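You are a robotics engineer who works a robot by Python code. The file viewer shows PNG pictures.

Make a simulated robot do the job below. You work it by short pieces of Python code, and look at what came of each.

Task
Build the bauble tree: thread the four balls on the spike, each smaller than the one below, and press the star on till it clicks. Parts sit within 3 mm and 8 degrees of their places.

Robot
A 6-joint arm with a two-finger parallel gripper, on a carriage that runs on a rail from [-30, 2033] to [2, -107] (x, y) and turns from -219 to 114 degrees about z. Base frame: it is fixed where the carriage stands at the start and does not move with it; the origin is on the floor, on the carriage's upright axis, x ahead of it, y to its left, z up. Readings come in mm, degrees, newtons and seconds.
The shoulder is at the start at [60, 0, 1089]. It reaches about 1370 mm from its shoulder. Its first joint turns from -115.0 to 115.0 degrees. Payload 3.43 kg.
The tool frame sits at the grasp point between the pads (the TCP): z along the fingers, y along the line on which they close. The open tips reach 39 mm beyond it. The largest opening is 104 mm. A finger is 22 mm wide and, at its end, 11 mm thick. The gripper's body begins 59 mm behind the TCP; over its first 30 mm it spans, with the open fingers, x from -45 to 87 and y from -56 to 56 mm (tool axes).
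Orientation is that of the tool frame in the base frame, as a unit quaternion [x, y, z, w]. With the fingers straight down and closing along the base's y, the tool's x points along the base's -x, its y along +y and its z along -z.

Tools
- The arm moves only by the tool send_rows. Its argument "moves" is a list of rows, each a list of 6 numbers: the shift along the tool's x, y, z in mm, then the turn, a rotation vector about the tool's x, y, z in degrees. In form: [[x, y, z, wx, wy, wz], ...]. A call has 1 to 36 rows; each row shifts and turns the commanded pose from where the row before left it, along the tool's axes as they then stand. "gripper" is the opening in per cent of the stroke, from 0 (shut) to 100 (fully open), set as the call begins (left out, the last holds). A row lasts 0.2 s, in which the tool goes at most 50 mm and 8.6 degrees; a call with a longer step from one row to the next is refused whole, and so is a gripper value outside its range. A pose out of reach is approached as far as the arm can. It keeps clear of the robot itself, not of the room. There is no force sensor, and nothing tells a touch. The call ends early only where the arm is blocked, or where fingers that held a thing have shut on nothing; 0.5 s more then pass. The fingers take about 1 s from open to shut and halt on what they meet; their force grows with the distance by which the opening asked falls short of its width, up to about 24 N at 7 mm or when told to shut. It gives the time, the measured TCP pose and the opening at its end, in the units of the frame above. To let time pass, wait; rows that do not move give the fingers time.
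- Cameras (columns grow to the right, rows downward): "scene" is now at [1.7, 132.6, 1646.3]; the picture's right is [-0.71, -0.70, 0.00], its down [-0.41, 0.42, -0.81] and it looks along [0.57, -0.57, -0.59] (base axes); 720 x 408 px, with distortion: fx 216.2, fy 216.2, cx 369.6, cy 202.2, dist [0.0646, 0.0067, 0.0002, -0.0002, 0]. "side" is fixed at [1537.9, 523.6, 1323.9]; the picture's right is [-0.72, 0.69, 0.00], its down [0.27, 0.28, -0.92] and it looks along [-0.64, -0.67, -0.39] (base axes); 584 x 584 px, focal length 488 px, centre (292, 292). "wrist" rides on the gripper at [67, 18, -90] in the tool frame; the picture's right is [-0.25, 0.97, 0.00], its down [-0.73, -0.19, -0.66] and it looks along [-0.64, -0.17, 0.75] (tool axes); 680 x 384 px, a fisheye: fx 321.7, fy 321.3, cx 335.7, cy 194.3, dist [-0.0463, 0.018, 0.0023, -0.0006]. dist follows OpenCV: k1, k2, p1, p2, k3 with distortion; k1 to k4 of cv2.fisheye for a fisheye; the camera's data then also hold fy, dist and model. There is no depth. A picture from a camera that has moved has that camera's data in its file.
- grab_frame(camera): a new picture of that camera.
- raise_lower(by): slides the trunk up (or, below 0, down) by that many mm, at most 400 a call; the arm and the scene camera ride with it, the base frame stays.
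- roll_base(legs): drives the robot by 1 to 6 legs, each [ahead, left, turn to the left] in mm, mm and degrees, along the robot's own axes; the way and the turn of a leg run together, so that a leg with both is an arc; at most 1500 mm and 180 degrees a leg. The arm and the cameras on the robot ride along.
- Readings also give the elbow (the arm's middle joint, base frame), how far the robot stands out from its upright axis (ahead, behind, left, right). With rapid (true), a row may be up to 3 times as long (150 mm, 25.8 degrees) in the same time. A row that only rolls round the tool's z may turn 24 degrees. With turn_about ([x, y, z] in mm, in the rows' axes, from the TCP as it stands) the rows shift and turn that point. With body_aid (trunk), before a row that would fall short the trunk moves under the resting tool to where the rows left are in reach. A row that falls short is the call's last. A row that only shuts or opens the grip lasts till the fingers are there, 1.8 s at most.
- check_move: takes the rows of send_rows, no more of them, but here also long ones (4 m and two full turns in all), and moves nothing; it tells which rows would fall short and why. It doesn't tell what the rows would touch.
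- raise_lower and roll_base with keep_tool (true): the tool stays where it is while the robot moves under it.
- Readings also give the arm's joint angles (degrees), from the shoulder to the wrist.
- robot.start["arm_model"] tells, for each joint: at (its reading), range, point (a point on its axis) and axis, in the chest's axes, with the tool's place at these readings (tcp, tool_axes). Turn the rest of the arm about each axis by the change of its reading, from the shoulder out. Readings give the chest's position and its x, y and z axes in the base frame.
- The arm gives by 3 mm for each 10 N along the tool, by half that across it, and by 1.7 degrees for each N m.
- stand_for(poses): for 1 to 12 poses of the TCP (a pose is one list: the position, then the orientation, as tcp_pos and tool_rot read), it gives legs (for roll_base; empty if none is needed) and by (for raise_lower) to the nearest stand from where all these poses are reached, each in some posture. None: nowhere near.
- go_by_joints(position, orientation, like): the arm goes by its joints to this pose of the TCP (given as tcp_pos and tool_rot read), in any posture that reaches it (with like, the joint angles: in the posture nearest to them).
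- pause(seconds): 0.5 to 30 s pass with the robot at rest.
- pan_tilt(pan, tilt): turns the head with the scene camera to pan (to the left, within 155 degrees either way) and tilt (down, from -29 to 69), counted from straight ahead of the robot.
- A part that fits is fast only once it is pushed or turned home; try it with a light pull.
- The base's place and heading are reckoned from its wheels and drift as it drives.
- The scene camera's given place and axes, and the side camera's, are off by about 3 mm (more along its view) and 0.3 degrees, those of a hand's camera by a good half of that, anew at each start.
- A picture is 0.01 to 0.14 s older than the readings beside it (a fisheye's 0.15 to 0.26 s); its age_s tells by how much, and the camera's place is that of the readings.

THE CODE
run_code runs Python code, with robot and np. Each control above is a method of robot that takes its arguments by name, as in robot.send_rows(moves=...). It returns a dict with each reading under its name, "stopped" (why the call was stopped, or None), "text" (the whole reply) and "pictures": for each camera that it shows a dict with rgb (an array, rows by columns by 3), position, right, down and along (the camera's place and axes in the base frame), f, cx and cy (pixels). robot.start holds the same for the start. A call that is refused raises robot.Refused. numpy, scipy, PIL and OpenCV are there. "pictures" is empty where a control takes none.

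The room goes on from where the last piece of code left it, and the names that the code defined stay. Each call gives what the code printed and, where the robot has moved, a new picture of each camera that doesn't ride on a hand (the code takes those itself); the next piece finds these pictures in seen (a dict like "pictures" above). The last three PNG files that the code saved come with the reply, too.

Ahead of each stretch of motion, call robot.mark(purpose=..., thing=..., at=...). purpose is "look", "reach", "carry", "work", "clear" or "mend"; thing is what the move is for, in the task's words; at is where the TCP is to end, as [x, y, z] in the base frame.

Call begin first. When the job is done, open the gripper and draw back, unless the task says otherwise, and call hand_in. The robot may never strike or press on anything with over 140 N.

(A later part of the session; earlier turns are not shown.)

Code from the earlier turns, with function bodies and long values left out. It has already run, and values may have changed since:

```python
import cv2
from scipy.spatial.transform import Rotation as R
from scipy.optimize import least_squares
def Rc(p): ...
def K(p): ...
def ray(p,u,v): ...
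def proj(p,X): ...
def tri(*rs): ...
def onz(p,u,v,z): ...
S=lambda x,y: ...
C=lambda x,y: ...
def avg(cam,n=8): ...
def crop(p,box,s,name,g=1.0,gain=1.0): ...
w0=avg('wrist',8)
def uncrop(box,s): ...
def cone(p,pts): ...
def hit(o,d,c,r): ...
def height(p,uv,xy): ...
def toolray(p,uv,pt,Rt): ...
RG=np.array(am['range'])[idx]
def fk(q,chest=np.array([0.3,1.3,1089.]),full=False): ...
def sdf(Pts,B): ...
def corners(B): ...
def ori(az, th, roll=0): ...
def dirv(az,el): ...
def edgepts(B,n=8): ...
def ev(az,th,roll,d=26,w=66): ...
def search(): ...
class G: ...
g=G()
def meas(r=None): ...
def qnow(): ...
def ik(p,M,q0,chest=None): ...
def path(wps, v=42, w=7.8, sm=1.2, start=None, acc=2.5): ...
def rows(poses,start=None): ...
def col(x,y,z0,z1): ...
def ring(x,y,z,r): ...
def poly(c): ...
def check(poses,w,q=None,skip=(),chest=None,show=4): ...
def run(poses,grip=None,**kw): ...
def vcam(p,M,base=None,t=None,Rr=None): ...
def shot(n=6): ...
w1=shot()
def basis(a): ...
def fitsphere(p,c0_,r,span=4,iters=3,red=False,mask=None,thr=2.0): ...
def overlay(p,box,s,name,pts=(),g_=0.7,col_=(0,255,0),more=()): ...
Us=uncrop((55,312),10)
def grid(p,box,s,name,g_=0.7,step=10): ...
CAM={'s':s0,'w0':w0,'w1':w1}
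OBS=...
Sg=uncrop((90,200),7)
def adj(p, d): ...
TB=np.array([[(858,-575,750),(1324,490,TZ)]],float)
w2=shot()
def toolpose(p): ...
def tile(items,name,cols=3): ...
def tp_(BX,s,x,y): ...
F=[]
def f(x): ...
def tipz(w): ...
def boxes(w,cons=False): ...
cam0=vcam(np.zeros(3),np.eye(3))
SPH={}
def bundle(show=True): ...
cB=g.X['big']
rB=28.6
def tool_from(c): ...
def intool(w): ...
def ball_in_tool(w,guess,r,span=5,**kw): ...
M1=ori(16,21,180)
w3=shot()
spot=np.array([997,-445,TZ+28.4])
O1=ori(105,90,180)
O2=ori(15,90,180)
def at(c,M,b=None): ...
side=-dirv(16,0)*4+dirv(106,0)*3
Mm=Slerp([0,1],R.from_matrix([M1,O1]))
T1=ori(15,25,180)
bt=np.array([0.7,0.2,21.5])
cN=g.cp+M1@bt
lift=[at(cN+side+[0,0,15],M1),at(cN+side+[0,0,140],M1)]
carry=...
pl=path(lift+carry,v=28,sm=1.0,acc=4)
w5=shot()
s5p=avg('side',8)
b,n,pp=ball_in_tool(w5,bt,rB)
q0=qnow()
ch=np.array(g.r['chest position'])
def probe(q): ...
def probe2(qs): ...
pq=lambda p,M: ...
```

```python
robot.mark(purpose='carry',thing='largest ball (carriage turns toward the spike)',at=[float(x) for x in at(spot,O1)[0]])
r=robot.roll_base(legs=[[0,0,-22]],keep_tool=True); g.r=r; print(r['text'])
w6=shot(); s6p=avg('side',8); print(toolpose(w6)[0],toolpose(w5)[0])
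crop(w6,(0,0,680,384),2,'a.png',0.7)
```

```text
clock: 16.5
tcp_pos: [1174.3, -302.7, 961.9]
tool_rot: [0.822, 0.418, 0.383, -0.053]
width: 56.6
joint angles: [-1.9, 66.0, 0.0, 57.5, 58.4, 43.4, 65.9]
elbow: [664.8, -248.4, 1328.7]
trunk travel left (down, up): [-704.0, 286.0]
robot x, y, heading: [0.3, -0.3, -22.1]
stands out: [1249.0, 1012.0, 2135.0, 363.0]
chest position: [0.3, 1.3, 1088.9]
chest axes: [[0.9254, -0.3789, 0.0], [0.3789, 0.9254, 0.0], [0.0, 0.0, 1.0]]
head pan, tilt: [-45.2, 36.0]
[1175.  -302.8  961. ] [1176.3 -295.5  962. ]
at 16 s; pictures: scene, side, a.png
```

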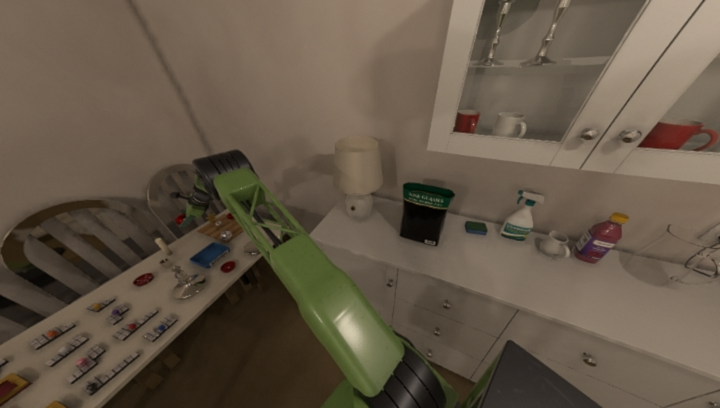

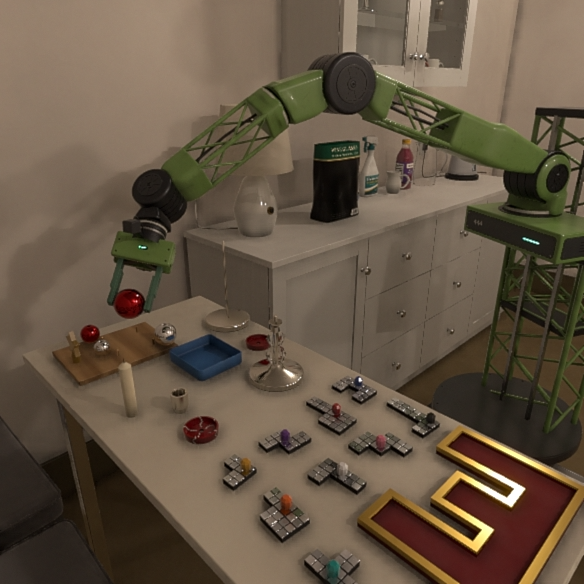

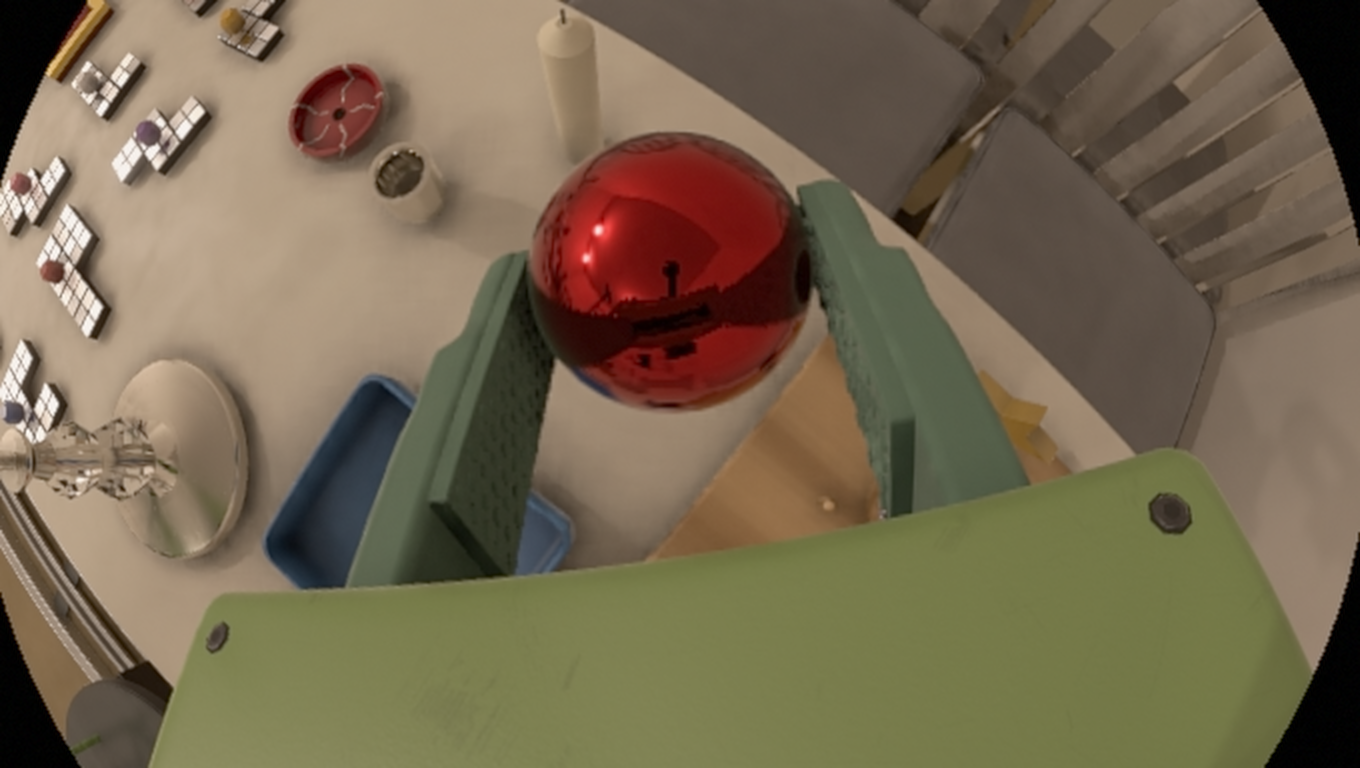

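```python
ga=lambda p:cv2.cvtColor(p['rgb'],cv2.COLOR_RGB2GRAY)
P5=np.float32([[171.5,58.5],[117,10],[75,67],[26,136],[416,257.5],[286,12],[186,193]]); Z=[783,799,799,799,805,892,805]
P6=cv2.calcOpticalFlowPyrLK(ga(w5),ga(w6),P5,None,winSize=(13,13))[0]
D=np.array([onz(adj(w6,g.dw),*b,z)-onz(adj(w5,g.dw),*a,z) for a,b,z in zip(P5,P6,Z)]); print(D)
print([onz(adj(w6,g.dw),*b,z) for b,z in zip(P6,Z)],g.X['yellow'],g.X['purple'],g.X['red'],g.X['wickroot'])
_fk=fk
def fk(q,chest=None,full=False):
    chest=np.array(g.r['chest position']) if chest is None else chest; C=np.array(g.r['chest axes']).T
    p,M,J=_fk(q,np.zeros(3),True); p=C@p+chest;M=C@M
    return (p,M,[C@j+chest for j in J]) if full else (p,M)
print(fk(qnow())[0],g.r['tcp_pos'])
RG[0]=[-21,21]
_run=run
def run(poses,grip=None,**kw):
    t=robot.check_move(moves=rows(poses))['text']; assert t.startswith('every row'),t
    return _run(poses,grip,**kw)
def sync(w):
    a,b=toolpose(w); g.cp=(a+w['tp'])/2; g.cR=R.from_matrix([b,w['tR']]).mean().as_matrix()
sync(w6); bt=np.array([1.5,0.2,21.3])
pl=path([at([1005,-438,905],Mm(.98).as_matrix()),at(spot+[0,0,45],O1),at(spot+[0,0,9],O1)],v=36)
check(pl,56)
assert np.abs(np.median(D,0)).max()<8
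run(pl)
w7=shot(); s7p=avg('side',8); print(toolpose(w7)[0]-g.cp)
b,n,pp=ball_in_tool(w7,bt,rB); print(b,n)
overlay(w7,(0,0,680,384),2,'a.png',pp)
crop(s7p,(60,230,300,450),5,'b.png',0.7)
```

```text
[[ 1.1 -2.7  0. ]
 [ 1.4 -2.8  0. ]
 [ 1.5 -2.8  0. ]
 [ 1.9 -2.5  0. ]
 [-0.1 -1.9  0. ]
 [-0.1 -3.2  0. ]
 [ 1.  -2.1  0. ]]
[array([1192.1,  -69.6,  783. ]), array([1196.5,   54.5,  799. ]), array([1108.8,   45.2,  799. ]), array([995.2,  57.2, 799. ]), array([1184.7, -393.2,  805. ]), array([1253.1, -199.5,  892. ]), array([1102.6, -198. ,  805. ])] [1196.    57.   799.2] [1107.8   48.9  799.6] [993.3  58.8 798.5] [1253.5 -198.1  888. ]
[1173.5 -302.5  961.5] [1174.3, -302.7, 961.9]
0 [1170.8 -305.9  960.7] [-1.7 66.  57.2 56.7 44.  66.2] 
4 [1102.5 -361.   946.5] [ 0.5 65.  56.7 32.6 52.5 62.4] 
8 [1025.8 -423.1  930.2] [ 1.7 63.1 60.5  8.5 55.5 53.6] 
12 [ 997.3 -446.4  843. ] [ 2.  66.7 63.6  0.  49.7 50.7] 
13 [ 997.2 -446.5  836.2] [ 2.  67.1 63.5  0.  49.4 50.7] 
n 14 max joint step 6.7 {'spike': (42, 13, 'hand'), 'stand': (34, 13, 'hand'), 'S1': (50, 13, 'hand'), 'board': (31, 13, 'hand'), 'table': (28, 13)}
stopped None t 19.8 tcp [ 996.7 -449.   837. ] err [-0.5 -2.5  0.8] [-0.05, -0.25, 0.21] width 56.6 q [ 2.1 66.9 63.9  0.  49.  50.4] chest [0.2, 1.4, 1089.0]
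[-2.7 -2.6  1.9]
[ 1.1 -0.1 22. ] 147
at 20 s; pictures: scene, side, a.png, b.png
```

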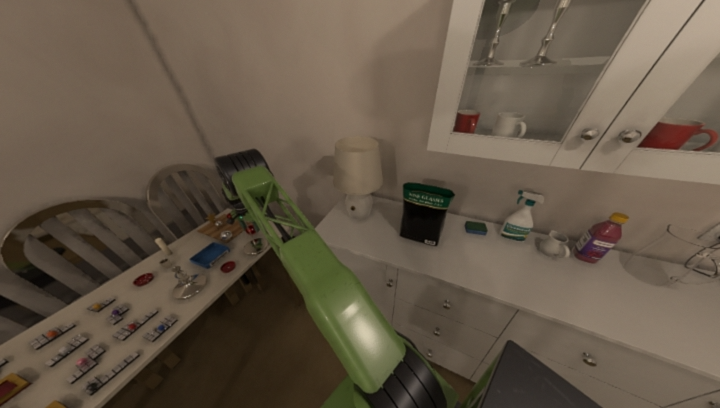

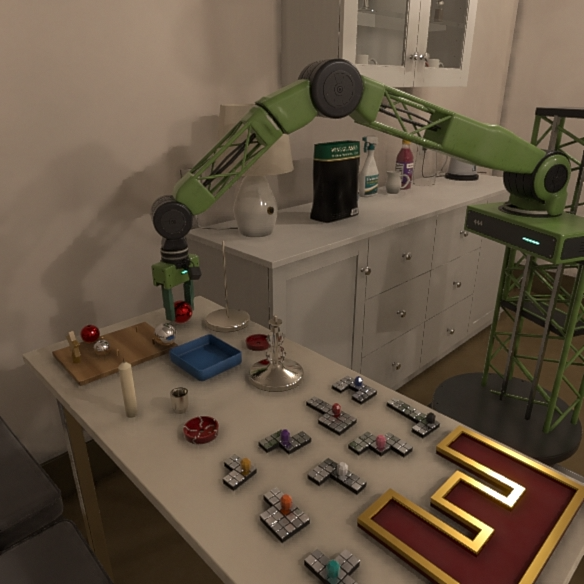

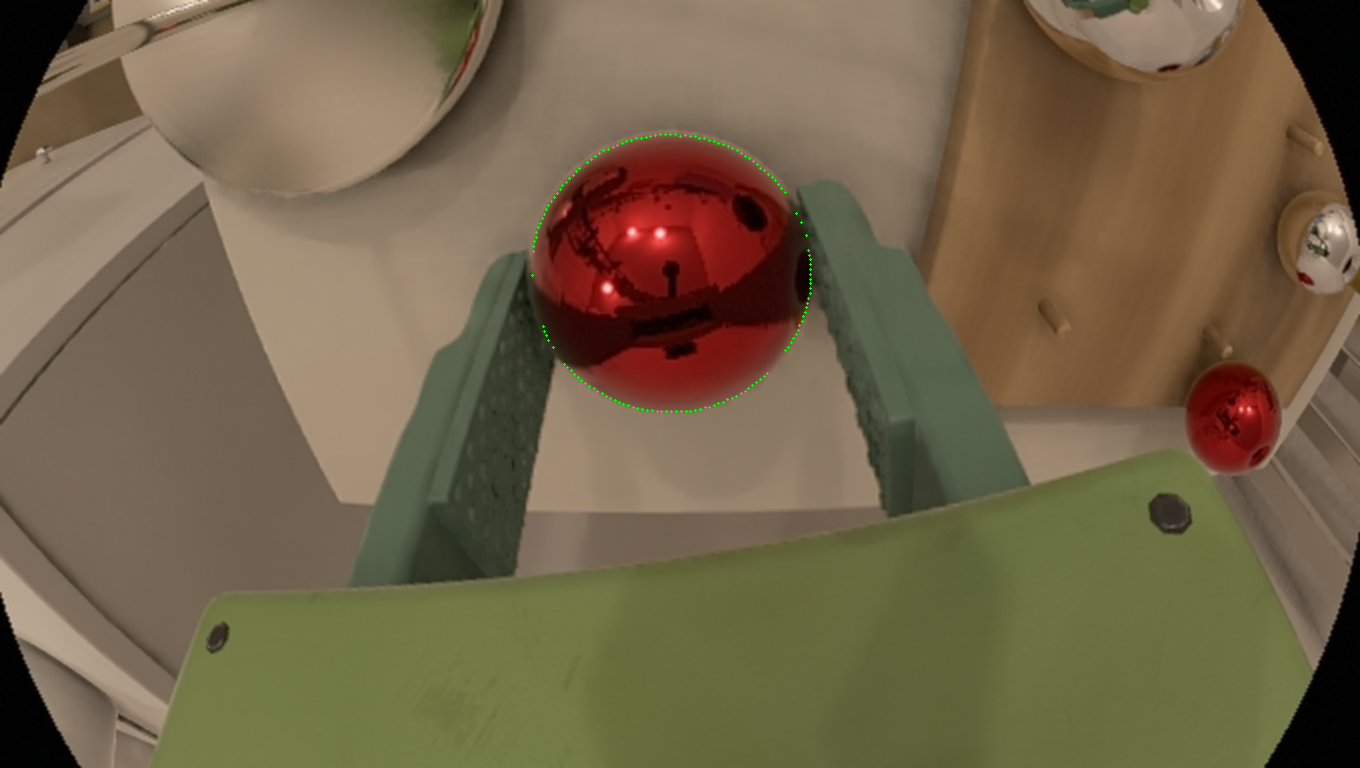

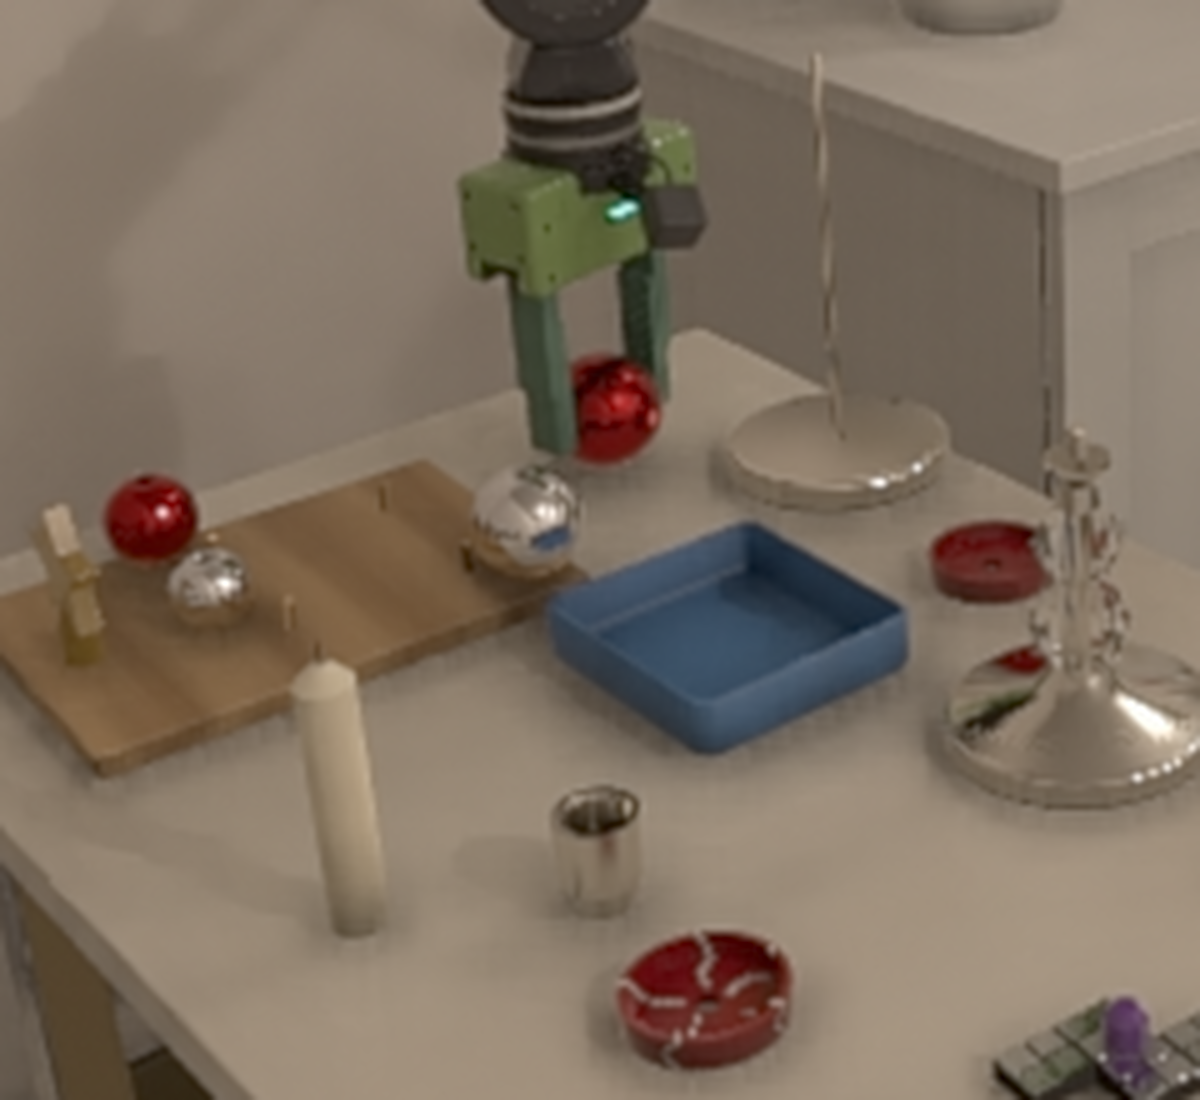

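```python
crop(w7,(490,0,680,250),5,'a.png',0.7)
crop(w7,(0,0,270,270),4,'b.png',0.7)
```

```text
at 20 s; pictures: a.png, b.png
```

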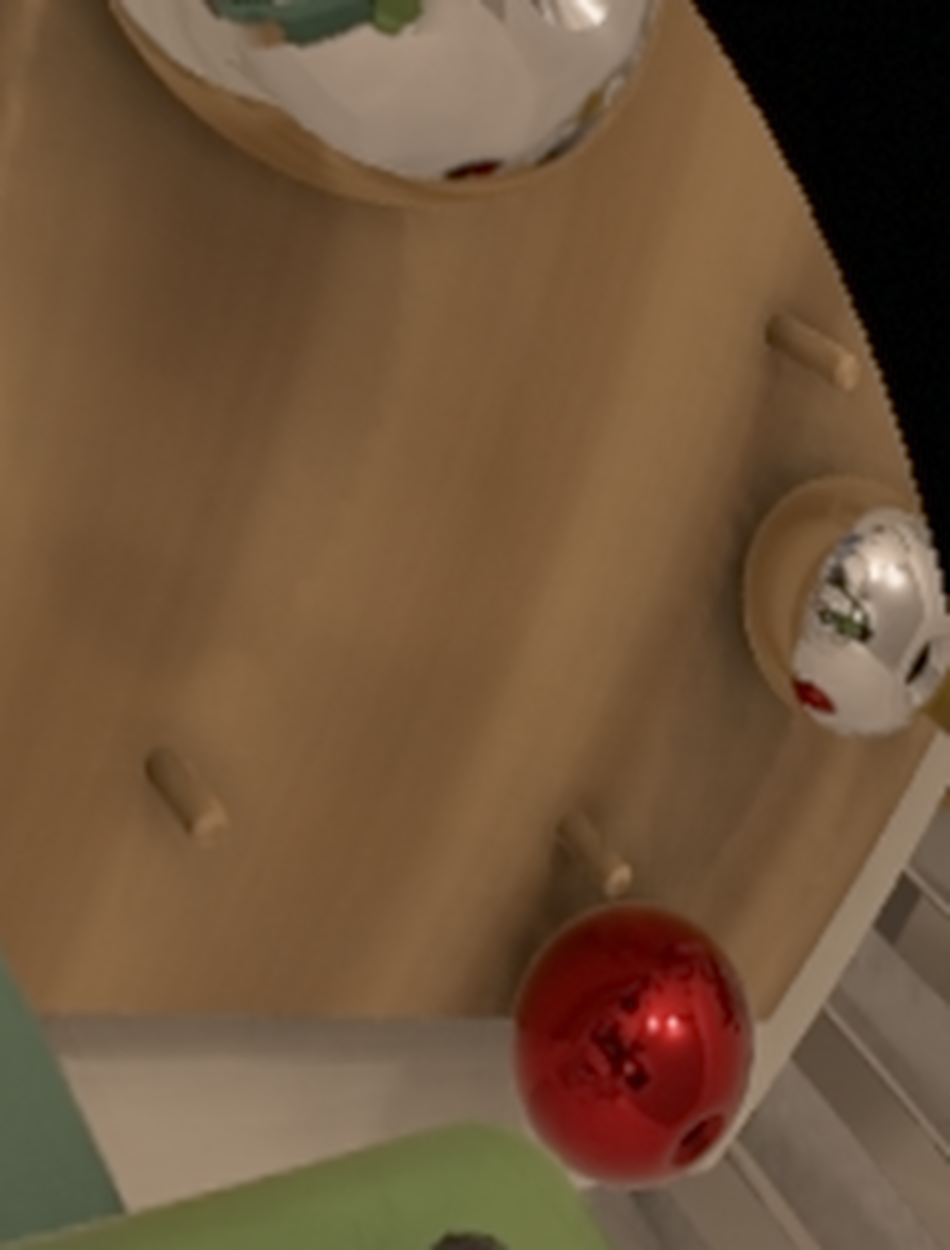

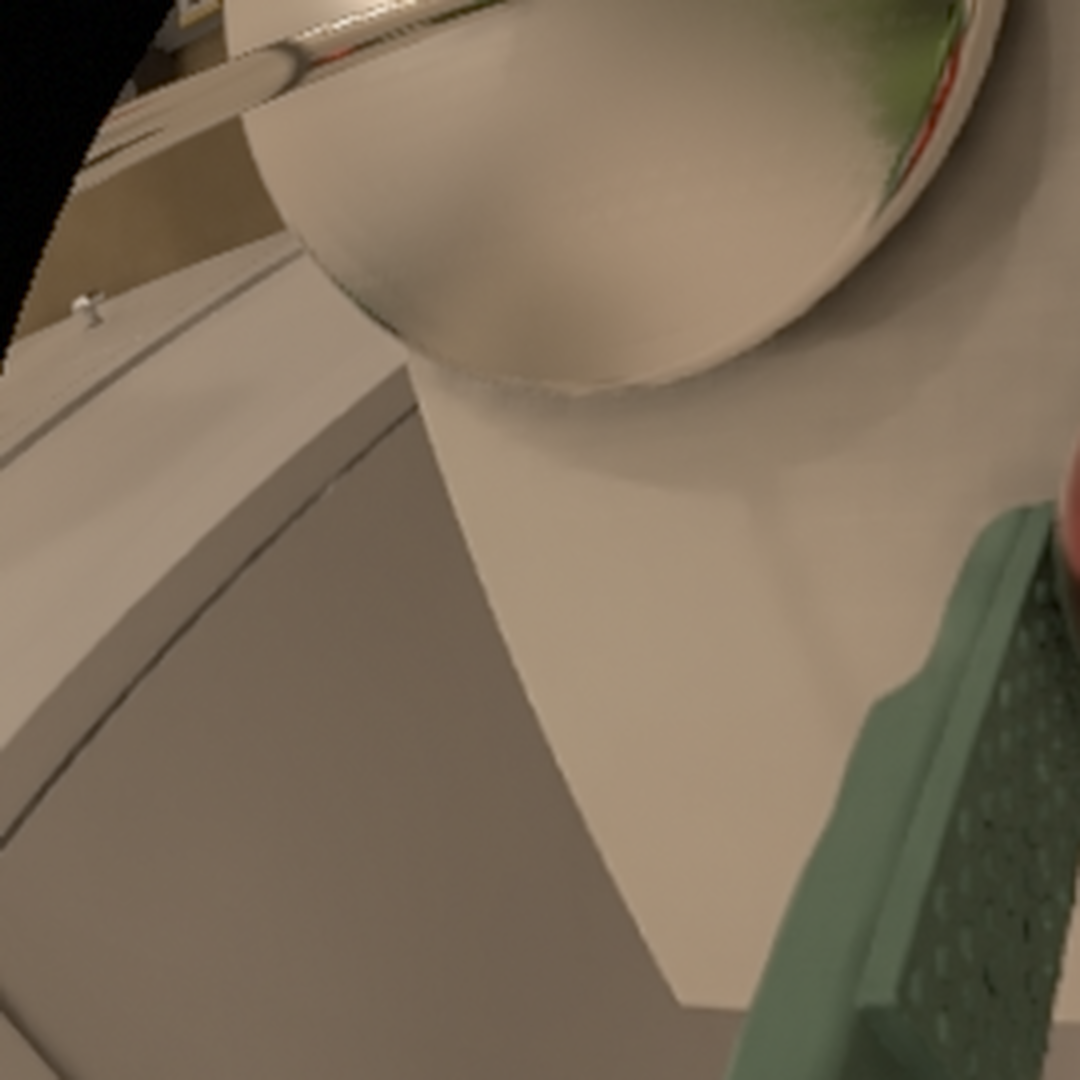

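```python
def fuse(w):
    a,b=toolpose(w); return vcam((a+w['tp'])/2,R.from_matrix([b,w['tR']]).mean().as_matrix(),base=w)
PRE={'w0','w1','w2','w3','w5'}
def bundle(show=True):
    names=list(OBS);X0=np.array([tri(*[ray(CAM[c],*uv) for c,uv in OBS[n].items()])[0] for n in names]); wn=[c for c in CAM if c!='s']; nw=len(wn); sn=list(SPH); k0=12+6*nw; k1=k0+7+len(sn)
    def cams(x):
        cs={c:(adj(CAM[c],x[:6]) if c=='s' else adj(CAM[c],x[6:12]+x[12+6*wn.index(c):18+6*wn.index(c)])) for c in CAM}
        Q=R.from_euler('z',x[k0+6],degrees=True).as_matrix()
        for c in cs:
            if c in PRE or c=='s':
                for k in('position','right','down','along'): cs[c][k]=Q@cs[c][k]
                cs[c]['position']=cs[c]['position']+[x[k0+4],x[k0+5],0]
        return cs
    def f(x):
        cs=cams(x);X=x[k1:].reshape(-1,3);o=[x[:6]/[3,3,5,.3,.3,.3],x[6:12]/[1.8,1.8,2.5,.18,.18,.18],(x[12:k0].reshape(-1,6)/[.8,.8,.8,.13,.13,.13]).ravel(),x[k0+4:k0+7]/[1,1,.15]]
        for c in cs:
            ii=[i for i,n in enumerate(names) if c in OBS[n]]
            if ii:o.append(((proj(cs[c],X[ii]).reshape(-1,2)-[OBS[names[i]][c] for i in ii])/.5).ravel())
        hw,zr,zf,dy=x[k0:k0+4]; c=adj(cam0,x[6:12]); o.append([(zf-38.7)/.6])
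        for cn,uv,Xt in KT:o.append((proj(cs['s'],cs[cn]['position']+Rc(cs[cn])@Rc(c).T@(Xt-c['position']))-uv)/.6)
        o.append(((proj(c,[[hw*(1 if k[1]=='t' else -1),s*(w/2+dy),tipz(w)-39+(zf if k[0]=='f' else zr)] for k,s,w,uv in F])-[a[3] for a in F])/.5).ravel())
        for j,n in enumerate(sn):
            for c,ang in SPH[n].items(): o.append([(x[k0+7+j]/np.linalg.norm(X[names.index(n)]-cs[c]['position'])-np.sin(ang))*321/.4])
        return np.concatenate(o)
    s=least_squares(f,np.r_[np.zeros(k0),10.5,-31,39,1,0,0,0,[25]*len(sn),X0.ravel()],loss='soft_l1',f_scale=2,max_nfev=25);x=s.x
    g.ds,g.dw=x[:6],x[6:12];g.X=dict(zip(names,x[k1:].reshape(-1,3)));g.cs=cams(x);g.rad=dict(zip(sn,map(float,x[k0+7:k1].round(2))));g.ct=adj(cam0,g.dw)
    print('side',np.round(x[:6],2).tolist(),'wrist',np.round(x[6:12],2).tolist(),'rms',np.sqrt(np.mean(s.fun**2)).round(2),'in tool',g.ct['position'],'base',x[k0+4:k0+7].round(2).tolist(),g.rad)
    print('per-view',{c:np.round(x[12+6*i:18+6*i],2).tolist() for i,c in enumerate(wn[-4:],nw-len(wn[-4:]))})
    if show:
        for n in (names if show is True else show):print(n,g.X[n],{c:np.round(proj(g.cs[c],g.X[n])-uv,1).tolist() for c,uv in OBS[n].items()})
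KT=[]
for cn,w,Uc,pts in [('w1',w1,Sg,[(135,874),(402,957)]),('w2',w2,uncrop((60,280),6),[(195,650),(385,743)])]:
    for sg,q in zip((1,-1),pts): KT.append((cn,Uc(*q),np.array([0,sg*(w['w']/2+5.5),tipz(w['w'])])))
for k,w in dict(w0=w0,w1=w1,w2=w2,w3=w3,w5=w5,w6=w6,w7=w7).items(): CAM[k]=fuse(w)
def addsph(n,cn,guess,r,pic=None,**kw):
    c=dict(g.cs['s'],f32=pic['f32']) if cn=='s' else adj(CAM[cn],g.dw)
    a,ang,k,pp=fitsphere(c,np.array(guess,float),r,**kw); OBS.setdefault(n,{})[cn]=tuple(proj(c,c['position']+a*100))
    if cn!='s': SPH.setdefault(n,{})[cn]=ang
    return pp
def addsph_pts(n,cn,pts):
    c=CAM[cn]; a,ang,sd=cone(c,pts); OBS.setdefault(n,{})[cn]=tuple(proj(c,c['position']+a*100))
    if cn!='s': SPH.setdefault(n,{})[cn]=ang
addsph('big','w3',cB,rB,span=6)
W7=uncrop((490,0),5);W7b=uncrop((0,0),4)
for n,pts in [('R2',[(350,127),(420,157),(447,215),(420,280),(350,312),(285,288),(256,222),(282,157)]),('S1',[(1105,108),(1180,140),(1213,210),(1190,290),(1110,338),(1030,310),(997,235),(1025,150)]),('S3',[(470,274),(530,300),(549,350),(530,410),(470,437),(405,410),(387,355),(415,297)])]: addsph_pts(n,'s',[Us(*q) for q in pts])
addsph_pts('R2','w7',[W7(*q) for q in [(635,901),(720,945),(755,1045),(720,1145),(625,1186),(545,1140),(513,1045),(550,945)]])
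addsph_pts('S3','w7',[W7(*q) for q in [(842,475),(775,510),(743,595),(785,700),(865,737),(920,712),(915,512)]])
addsph_pts('S1','w7',[W7(*q) for q in [(108,5),(170,95),(290,180),(430,208),(550,175),(630,100),(662,10)]])
OBS['corner']['w7']=W7b(680,1005); OBS['foot']['w7']=W7b(283,67)
OBS['pinA']={'s':Us(812,148),'w7':W7(210,823)};OBS['pinB']={'s':Us(476,253),'w7':W7(618,879)};OBS['pinC']={'s':Us(626,378),'w7':W7(846,371),'w5':tuple(P5[4]),'w6':tuple(P6[4])}
for n,i in(('yellow',1),('purple',2),('red',3)): OBS[n].update(w5=tuple(P5[i]),w6=tuple(P6[i]))
OBS['wickroot'].update(w3=(326/2,211/2),w5=(286.5,14.5),w6=(281.5,10.5))
for cn,pic in(('w5',s5p),('w6',s6p)):
    a,b=toolpose(CAM[cn]); c=dict(g.cs['s'],f32=pic['f32']); d=fitsphere(c,a+b@bt,rB,3)[0]; KT.append((cn,proj(c,c['position']+d*100),np.array([1.3,0.1,21.6])))
bundle(['big','R2','S3','S1','tip','foot','corner','pinA','pinB','pinC','boardc','wickroot'])
print(tool_from(g.cs['w7'])[0])
o,d=ray(g.cs['w7'],*W7b(180,77));o,d2=ray(g.cs['w7'],*W7b(200,130)); X=height(g.cs['w7'],W7b(190,103),g.X['foot'][:2]); print('spike dia',np.linalg.norm(X-o)*np.arccos(d@d2))
```

```text
side [-3.37, 0.47, -1.7, -0.04, 0.04, 0.06] wrist [-0.72, 1.22, -0.46, -0.14, 0.08, 0.12] rms 2.22 in tool [ 66.9  17.1 -91.1] base [-0.52, 1.35, -0.06] {'big': 28.82, 'R2': 20.41, 'S3': 18.24, 'S1': 24.27}
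per-view {'w3': [-1.17, 0.59, -0.18, -0.06, -0.03, 0.0], 'w5': [0.48, 0.78, -0.71, -0.0, -0.09, -0.02], 'w6': [-0.64, 0.48, -0.93, 0.01, -0.15, -0.04], 'w7': [1.7, -3.42, 0.44, -0.19, 0.07, 0.48]}
big [1304.4 -193.7  808.9] {'s': [0.1, -0.4], 'w1': [-0.1, -0.2], 'w2': [0.1, -0.2], 'w3': [0.0, 0.2]}
R2 [1198.9 -491.5  814.4] {'s': [0.1, -0.3], 'w7': [-0.1, 0.0]}
S3 [1203.6 -420.2  809.4] {'s': [0.4, 0.1], 'w7': [0.0, 0.1]}
S1 [1081.7 -367.5  818.3] {'s': [-0.2, -0.4], 'w7': [-0.0, -0.1]}
tip [ 901.9 -377.9  993.1] {'s': [0.4, -0.0], 'w0': [0.0, 0.1]}
foot [ 888.5 -378.9  806.6] {'s': [3.9, -6.1], 'w0': [-7.1, 0.2], 'w7': [14.5, -0.2]}
corner [ 859.4 -570.3  778.5] {'s': [-0.2, 1.1], 'w0': [0.5, -0.1], 'w7': [-0.9, 0.4]}
pinA [1101.9 -462.   807.4] {'s': [0.8, 0.4], 'w7': [0.0, 0.1]}
pinB [1181.  -467.   807.8] {'s': [0.6, 0.1], 'w7': [-0.0, 0.1]}
pinC [1183.2 -391.4  807.2] {'s': [-0.0, 0.4], 'w7': [0.1, -0.3], 'w5': [0.4, 0.1], 'w6': [0.1, 0.1]}
boardc [1282.6 -346.9  795.3] {'s': [0.2, -1.2], 'w2': [-0.3, -0.1]}
wickroot [1252.2 -197.9  889.3] {'s': [-0.5, 0.1], 'w1': [-0.2, -0.1], 'w2': [0.1, 0.0], 'w3': [-0.1, -0.0], 'w5': [0.1, 0.3], 'w6': [-0.1, 0.1]}
[ 997.5 -447.1  835.2]
spike dia 6.0686135199892925
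at 20 s; pictures: none, as the robot has not moved
```

```python
del OBS['foot']['w7']
bundle(['big','R2','S3','S1','tip','foot','corner','pinA','pinB','pinC','boardc','wickroot'])
print(tool_from(g.cs['w7'])[0])
o,d=ray(g.cs['w7'],*W7b(180,77));o,d2=ray(g.cs['w7'],*W7b(200,130)); X=height(g.cs['w7'],W7b(190,103),g.X['foot'][:2]); print('spike dia',np.linalg.norm(X-o)*np.arccos(d@d2),X,height(g.cs['w7'],W7b(300,62),g.X['foot'][:2]))
print([onz(g.cs['w7'],*W7b(*q),791)[:2]-g.X['foot'][:2] for q in [(225,10),(290,240),(560,388),(860,235),(965,10)]])
crop(w7,(0,0,140,60),10,'a.png',0.7)
crop(s7p,(205,232,245,332),10,'b.png',0.7)
```

```text
side [-3.96, 1.06, -1.27, -0.07, 0.02, 0.03] wrist [-0.9, 2.05, -0.65, -0.01, 0.17, 0.08] rms 0.6 in tool [ 66.4  16.8 -91.8] base [-0.08, 0.12, -0.04] {'big': 28.64, 'R2': 20.68, 'S3': 16.84, 'S1': 25.31}
per-view {'w3': [-0.28, 0.39, 0.4, -0.07, -0.01, 0.01], 'w5': [0.51, 0.54, 0.12, -0.02, -0.05, -0.0], 'w6': [0.05, 0.32, -0.13, 0.0, -0.07, -0.03], 'w7': [0.28, -0.46, 0.29, 0.05, 0.03, -0.01]}
big [1305.7 -194.8  807. ] {'s': [0.2, -0.1], 'w1': [0.0, -0.2], 'w2': [0.0, -0.2], 'w3': [-0.0, 0.2]}
R2 [1201.1 -493.6  813.4] {'s': [-0.3, -0.5], 'w7': [-0.1, -0.2]}
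S3 [1205.9 -421.3  808.3] {'s': [0.1, 0.1], 'w7': [0.0, 0.0]}
S1 [1083.1 -368.3  816. ] {'s': [-0.0, -0.0], 'w7': [-0.0, -0.0]}
tip [ 903.6 -380.8  991.7] {'s': [-0.0, -0.1], 'w0': [0.1, -0.1]}
foot [ 903.2 -379.8  792.1] {'s': [0.1, 0.2], 'w0': [-0.2, 0.1]}
corner [ 858.8 -573.7  779.6] {'s': [0.1, -0.2], 'w0': [-0.4, 0.1], 'w7': [0.1, -0.1]}
pinA [1103.8 -465.7  805.2] {'s': [0.3, 0.4], 'w7': [0.1, 0.1]}
pinB [1183.4 -469.3  806.3] {'s': [0.1, 0.1], 'w7': [0.0, 0.0]}
pinC [1184.1 -392.3  806.8] {'s': [0.3, -0.1], 'w7': [-0.0, -0.0], 'w5': [0.2, -0.0], 'w6': [0.0, -0.1]}
boardc [1284.7 -352.2  790.6] {'s': [-0.6, -0.5], 'w2': [-0.2, 0.2]}
wickroot [1253.  -198.6  888. ] {'s': [0.0, 0.1], 'w1': [-0.4, -0.1], 'w2': [0.0, -0.0], 'w3': [-0.0, -0.1], 'w5': [0.1, 0.4], 'w6': [0.0, 0.2]}
[ 995.9 -448.8  837. ]
spike dia 5.121758531822259 [ 903.3 -379.1  848.8] [ 903.2 -379.5  834.1]
[array([-54.3,  12.1]), array([-51.8, -23.4]), array([ -9.5, -53.5]), array([ 37.4, -38.7]), array([ 52.4, -13.5])]
at 20 s; pictures: a.png, b.png
```

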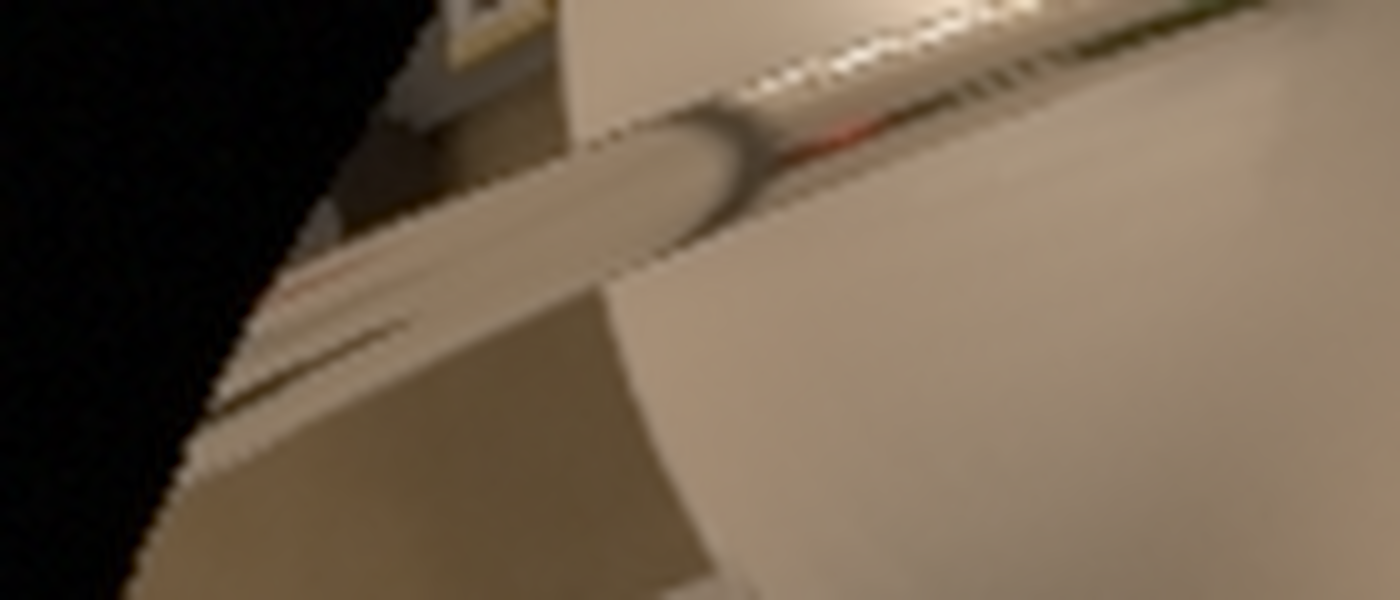

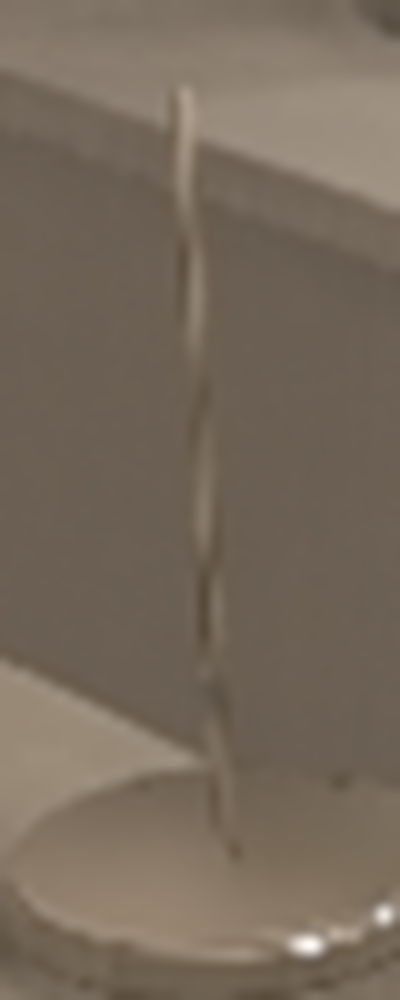

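```python
TZ=778.8; TB[0,1,2]=TZ
g.cp,g.cR=tool_from(g.cs['w7'])
tgt=g.cp-[0,0,8.8]
robot.mark(purpose='carry',thing='largest ball (set down to grip it anew)',at=[float(x) for x in tgt])
run(path([(tgt,g.cR)],v=5))
w8=shot(4); print(toolpose(w8)[0]-g.cp, ball_in_tool(w8,bt,rB)[:2])
run([(g.cp,g.cR)],grip=66)
ws=[robot.grab_frame(camera='wrist')['pictures']['wrist'] for i in range(4)]
for w in ws: w['f32']=w['rgb'].astype(np.float32)
w9=shot(4)
for w in ws[::3]+[w9]: b,n,pp=ball_in_tool(w,bt,rB,span=10); print(b,n)
overlay(w9,(0,0,680,384),2,'a.png',pp)
```

```text
stopped None t 20.7 tcp [ 996.2 -445.8  829.4] err [0.3 3.  1.2] [-0.01, -0.19, -0.01] width 56.6 q [ 2.  67.3 64.1  0.  48.3 50.5] chest [0.1, 1.4, 1089.0]
[0.4 1.8 1.6] (array([ 0.8, -0.2, 22.6]), 151)
stopped None t 21.4 tcp [ 995.8 -446.5  828. ] err [-0.1  2.3 -0.2] [0.02, 0.22, 0.06] width 66.0 q [ 2.  67.4 63.9  0.  48.6 50.6] chest [0.4, 1.3, 1088.9]
[ 1.2 -0.9 20.7] 113
[ 1.2 -1.  20.8] 113
[ 1.2 -1.  20.8] 114
at 22 s; pictures: scene, side, a.png
```

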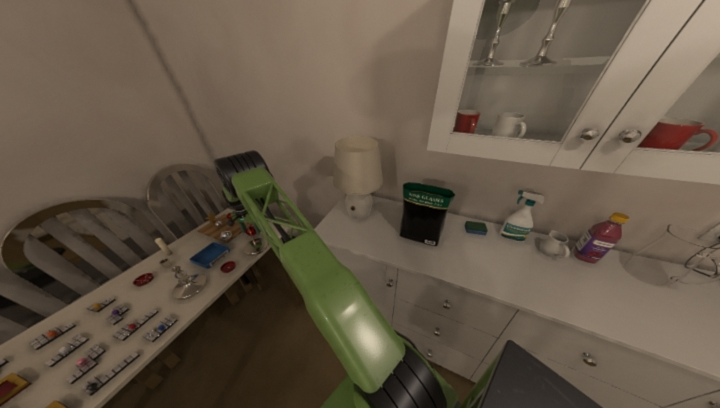

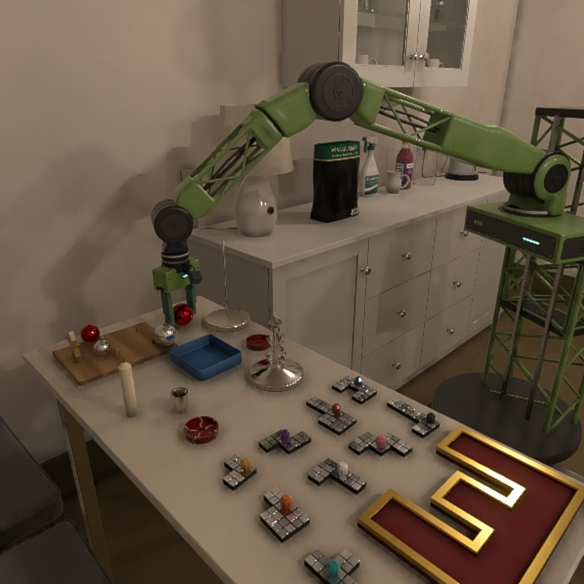

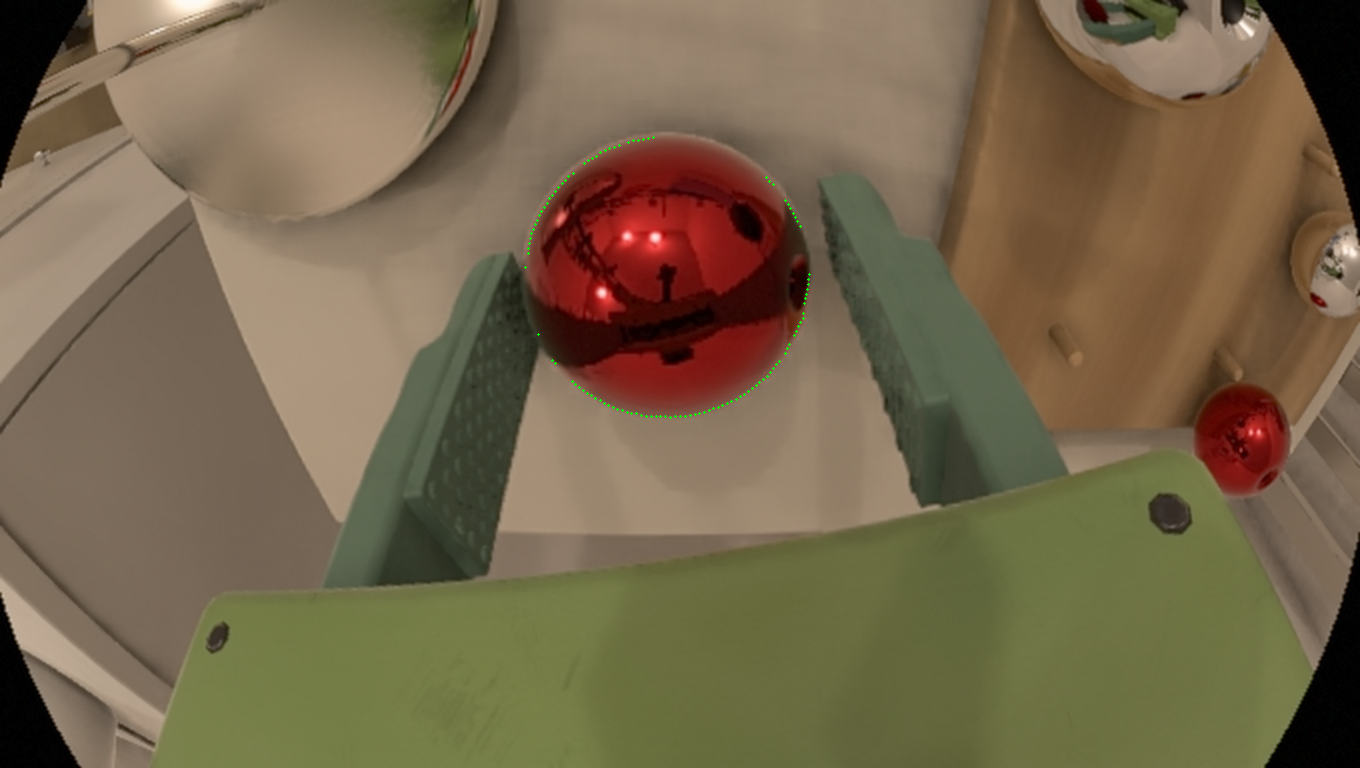

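```python
o,d=ray(g.ct,799/2-.25,281/2-.25); h=(hit(o,d,b,rB)-b)/rB; phi=np.degrees(np.arctan2(h[1],h[0])); print(np.round(h,3).tolist(),phi)
cW=g.cp+g.cR@[0.3,-1,21.5]
M2=g.cR@R.from_euler('z',phi,degrees=True).as_matrix()
tgt=cW-M2@[0,0,20]
pl=path([(tgt,M2)],w=8.4,acc=2)
robot.mark(purpose='reach',thing='largest ball (new grip, square to its hole)',at=[float(x) for x in tgt])
run(pl,grip=70)
w10=shot(4); b,n,pp=ball_in_tool(w10,[0,0,20],rB,span=10); print(b,n)
overlay(w10,(0,0,680,384),2,'a.png',pp)
crop(w10,(255,55,420,220),6,'b.png',0.6)
```

```text
[0.026, 0.888, -0.46] 88.2899341917748
stopped None t 24.4 tcp [ 994.3 -448.   825.5] err [-0.6  0.8 -1.2] [0.13, 0.24, -0.24] width 70.1 q [  2.1  67.5  64.    0.   48.6 138.9] chest [0.2, 1.3, 1089.0]
[ 1.7 -1.7 17.3] 95
at 24 s; pictures: scene, side, a.png, b.png
```

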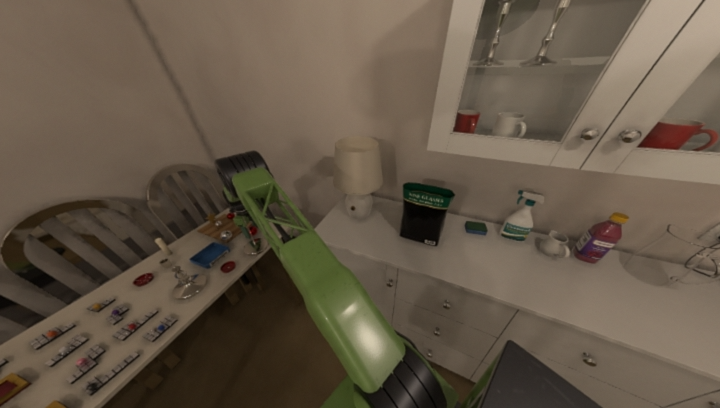

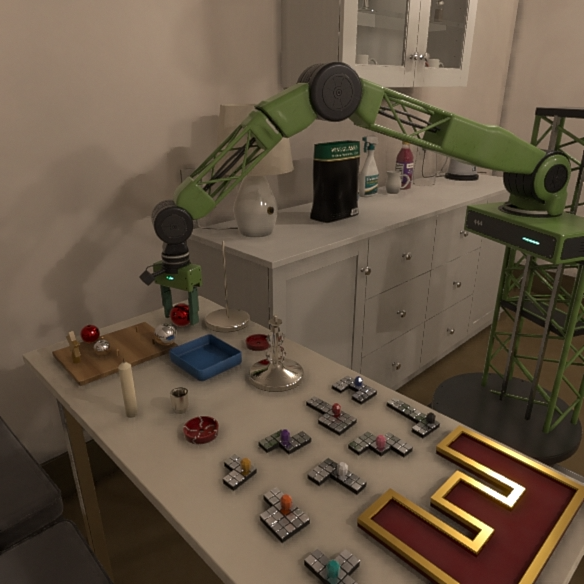

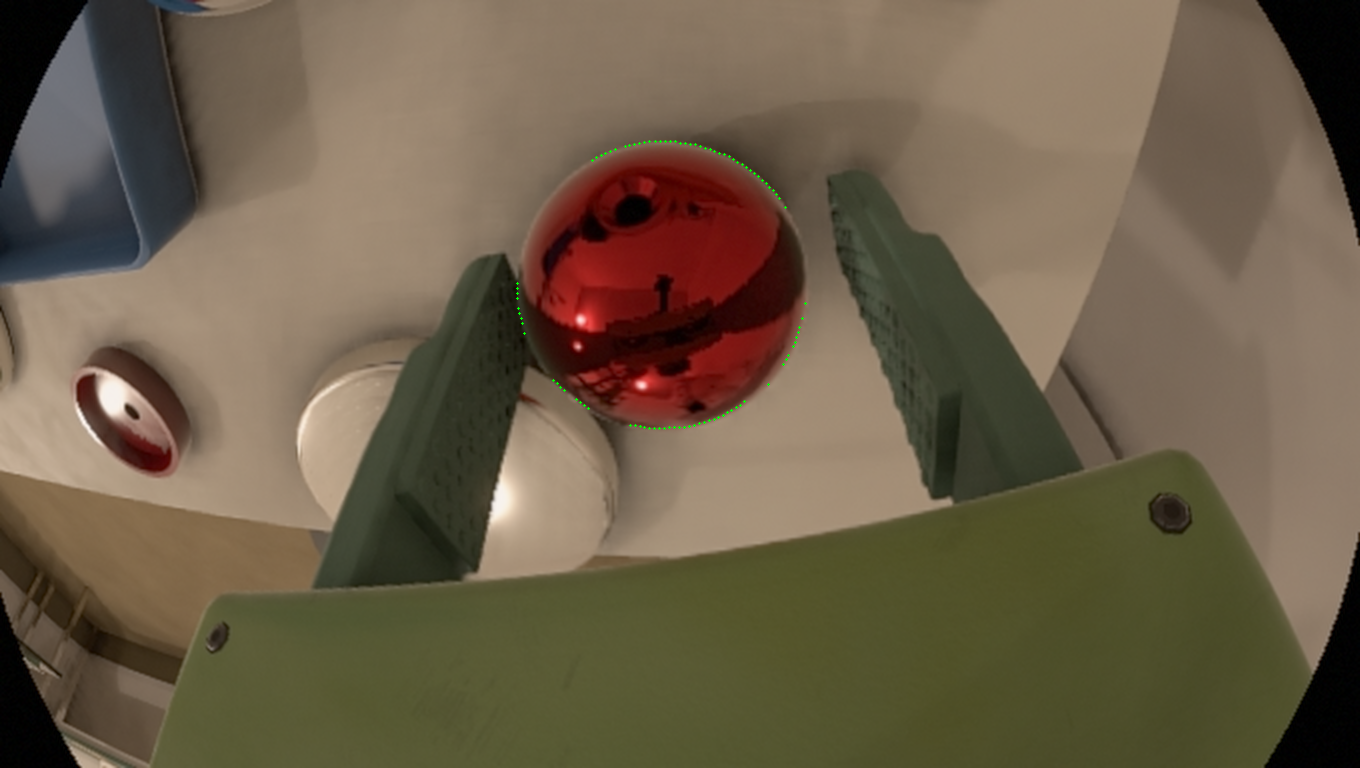

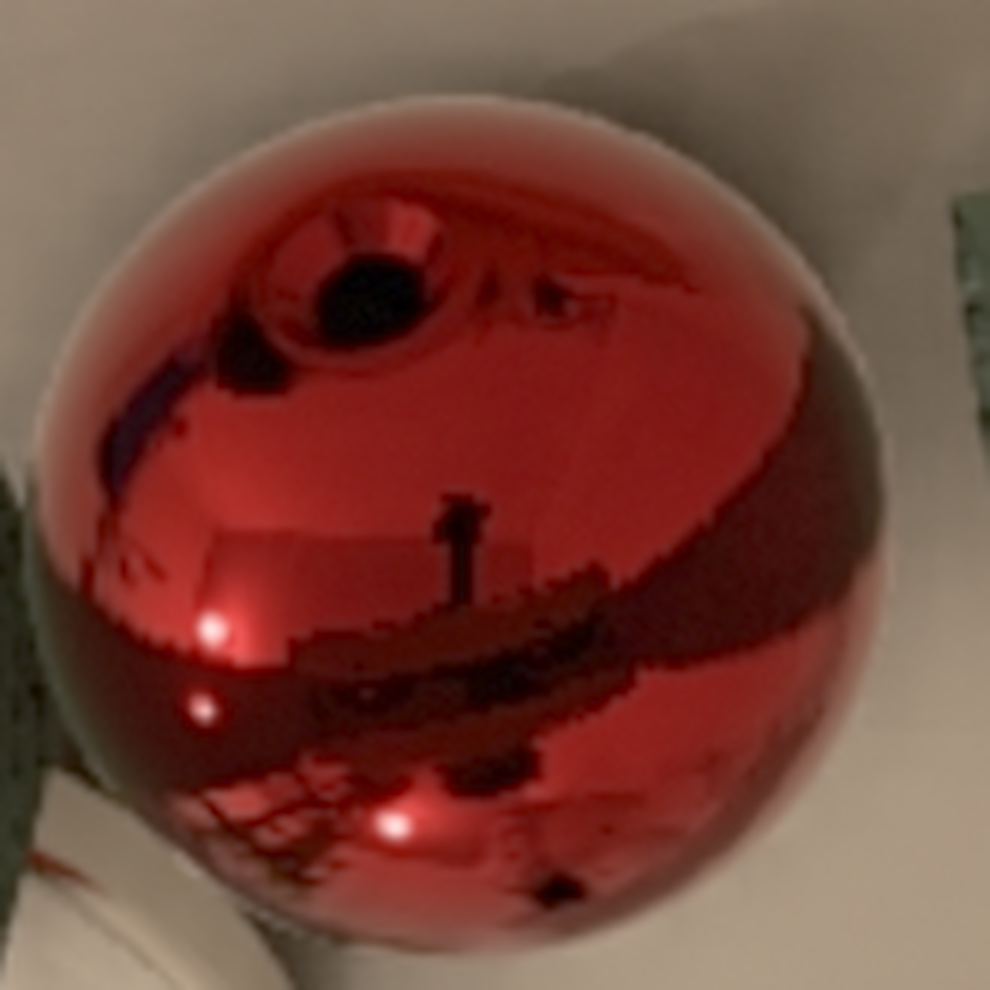

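```python
tgt=g.cp+g.cR@[0.5,-1.4,0]
run([(tgt,g.cR)])
run([(tgt,g.cR)],grip=53)
w11=shot(8); b,n,pp=ball_in_tool(w11,[0,0,18],rB,span=8); print(b,n)
overlay(w11,(255,55,420,220),6,'a.png',pp)
crop(w11,(290,75,350,130),16,'b.png',0.6,gain=1.6)
```

```text
stopped None t 25.0 tcp [ 994.7 -445.1  826.9] err [-0.3  2.2  0.2] [0.13, 0.24, -0.13] width 70.1 q [  1.9  67.5  64.    0.   48.6 139. ] chest [0.3, 1.4, 1089.0]
stopped None t 26.1 tcp [ 994.7 -445.   826.8] err [-0.3  2.3  0.1] [0.13, 0.24, -0.13] width 58.1 q [  1.9  67.5  64.    0.   48.6 139. ] chest [0.3, 1.3, 1089.0]
[ 0.3  0.1 16.9] 124
at 26 s; pictures: scene, side, a.png, b.png
```

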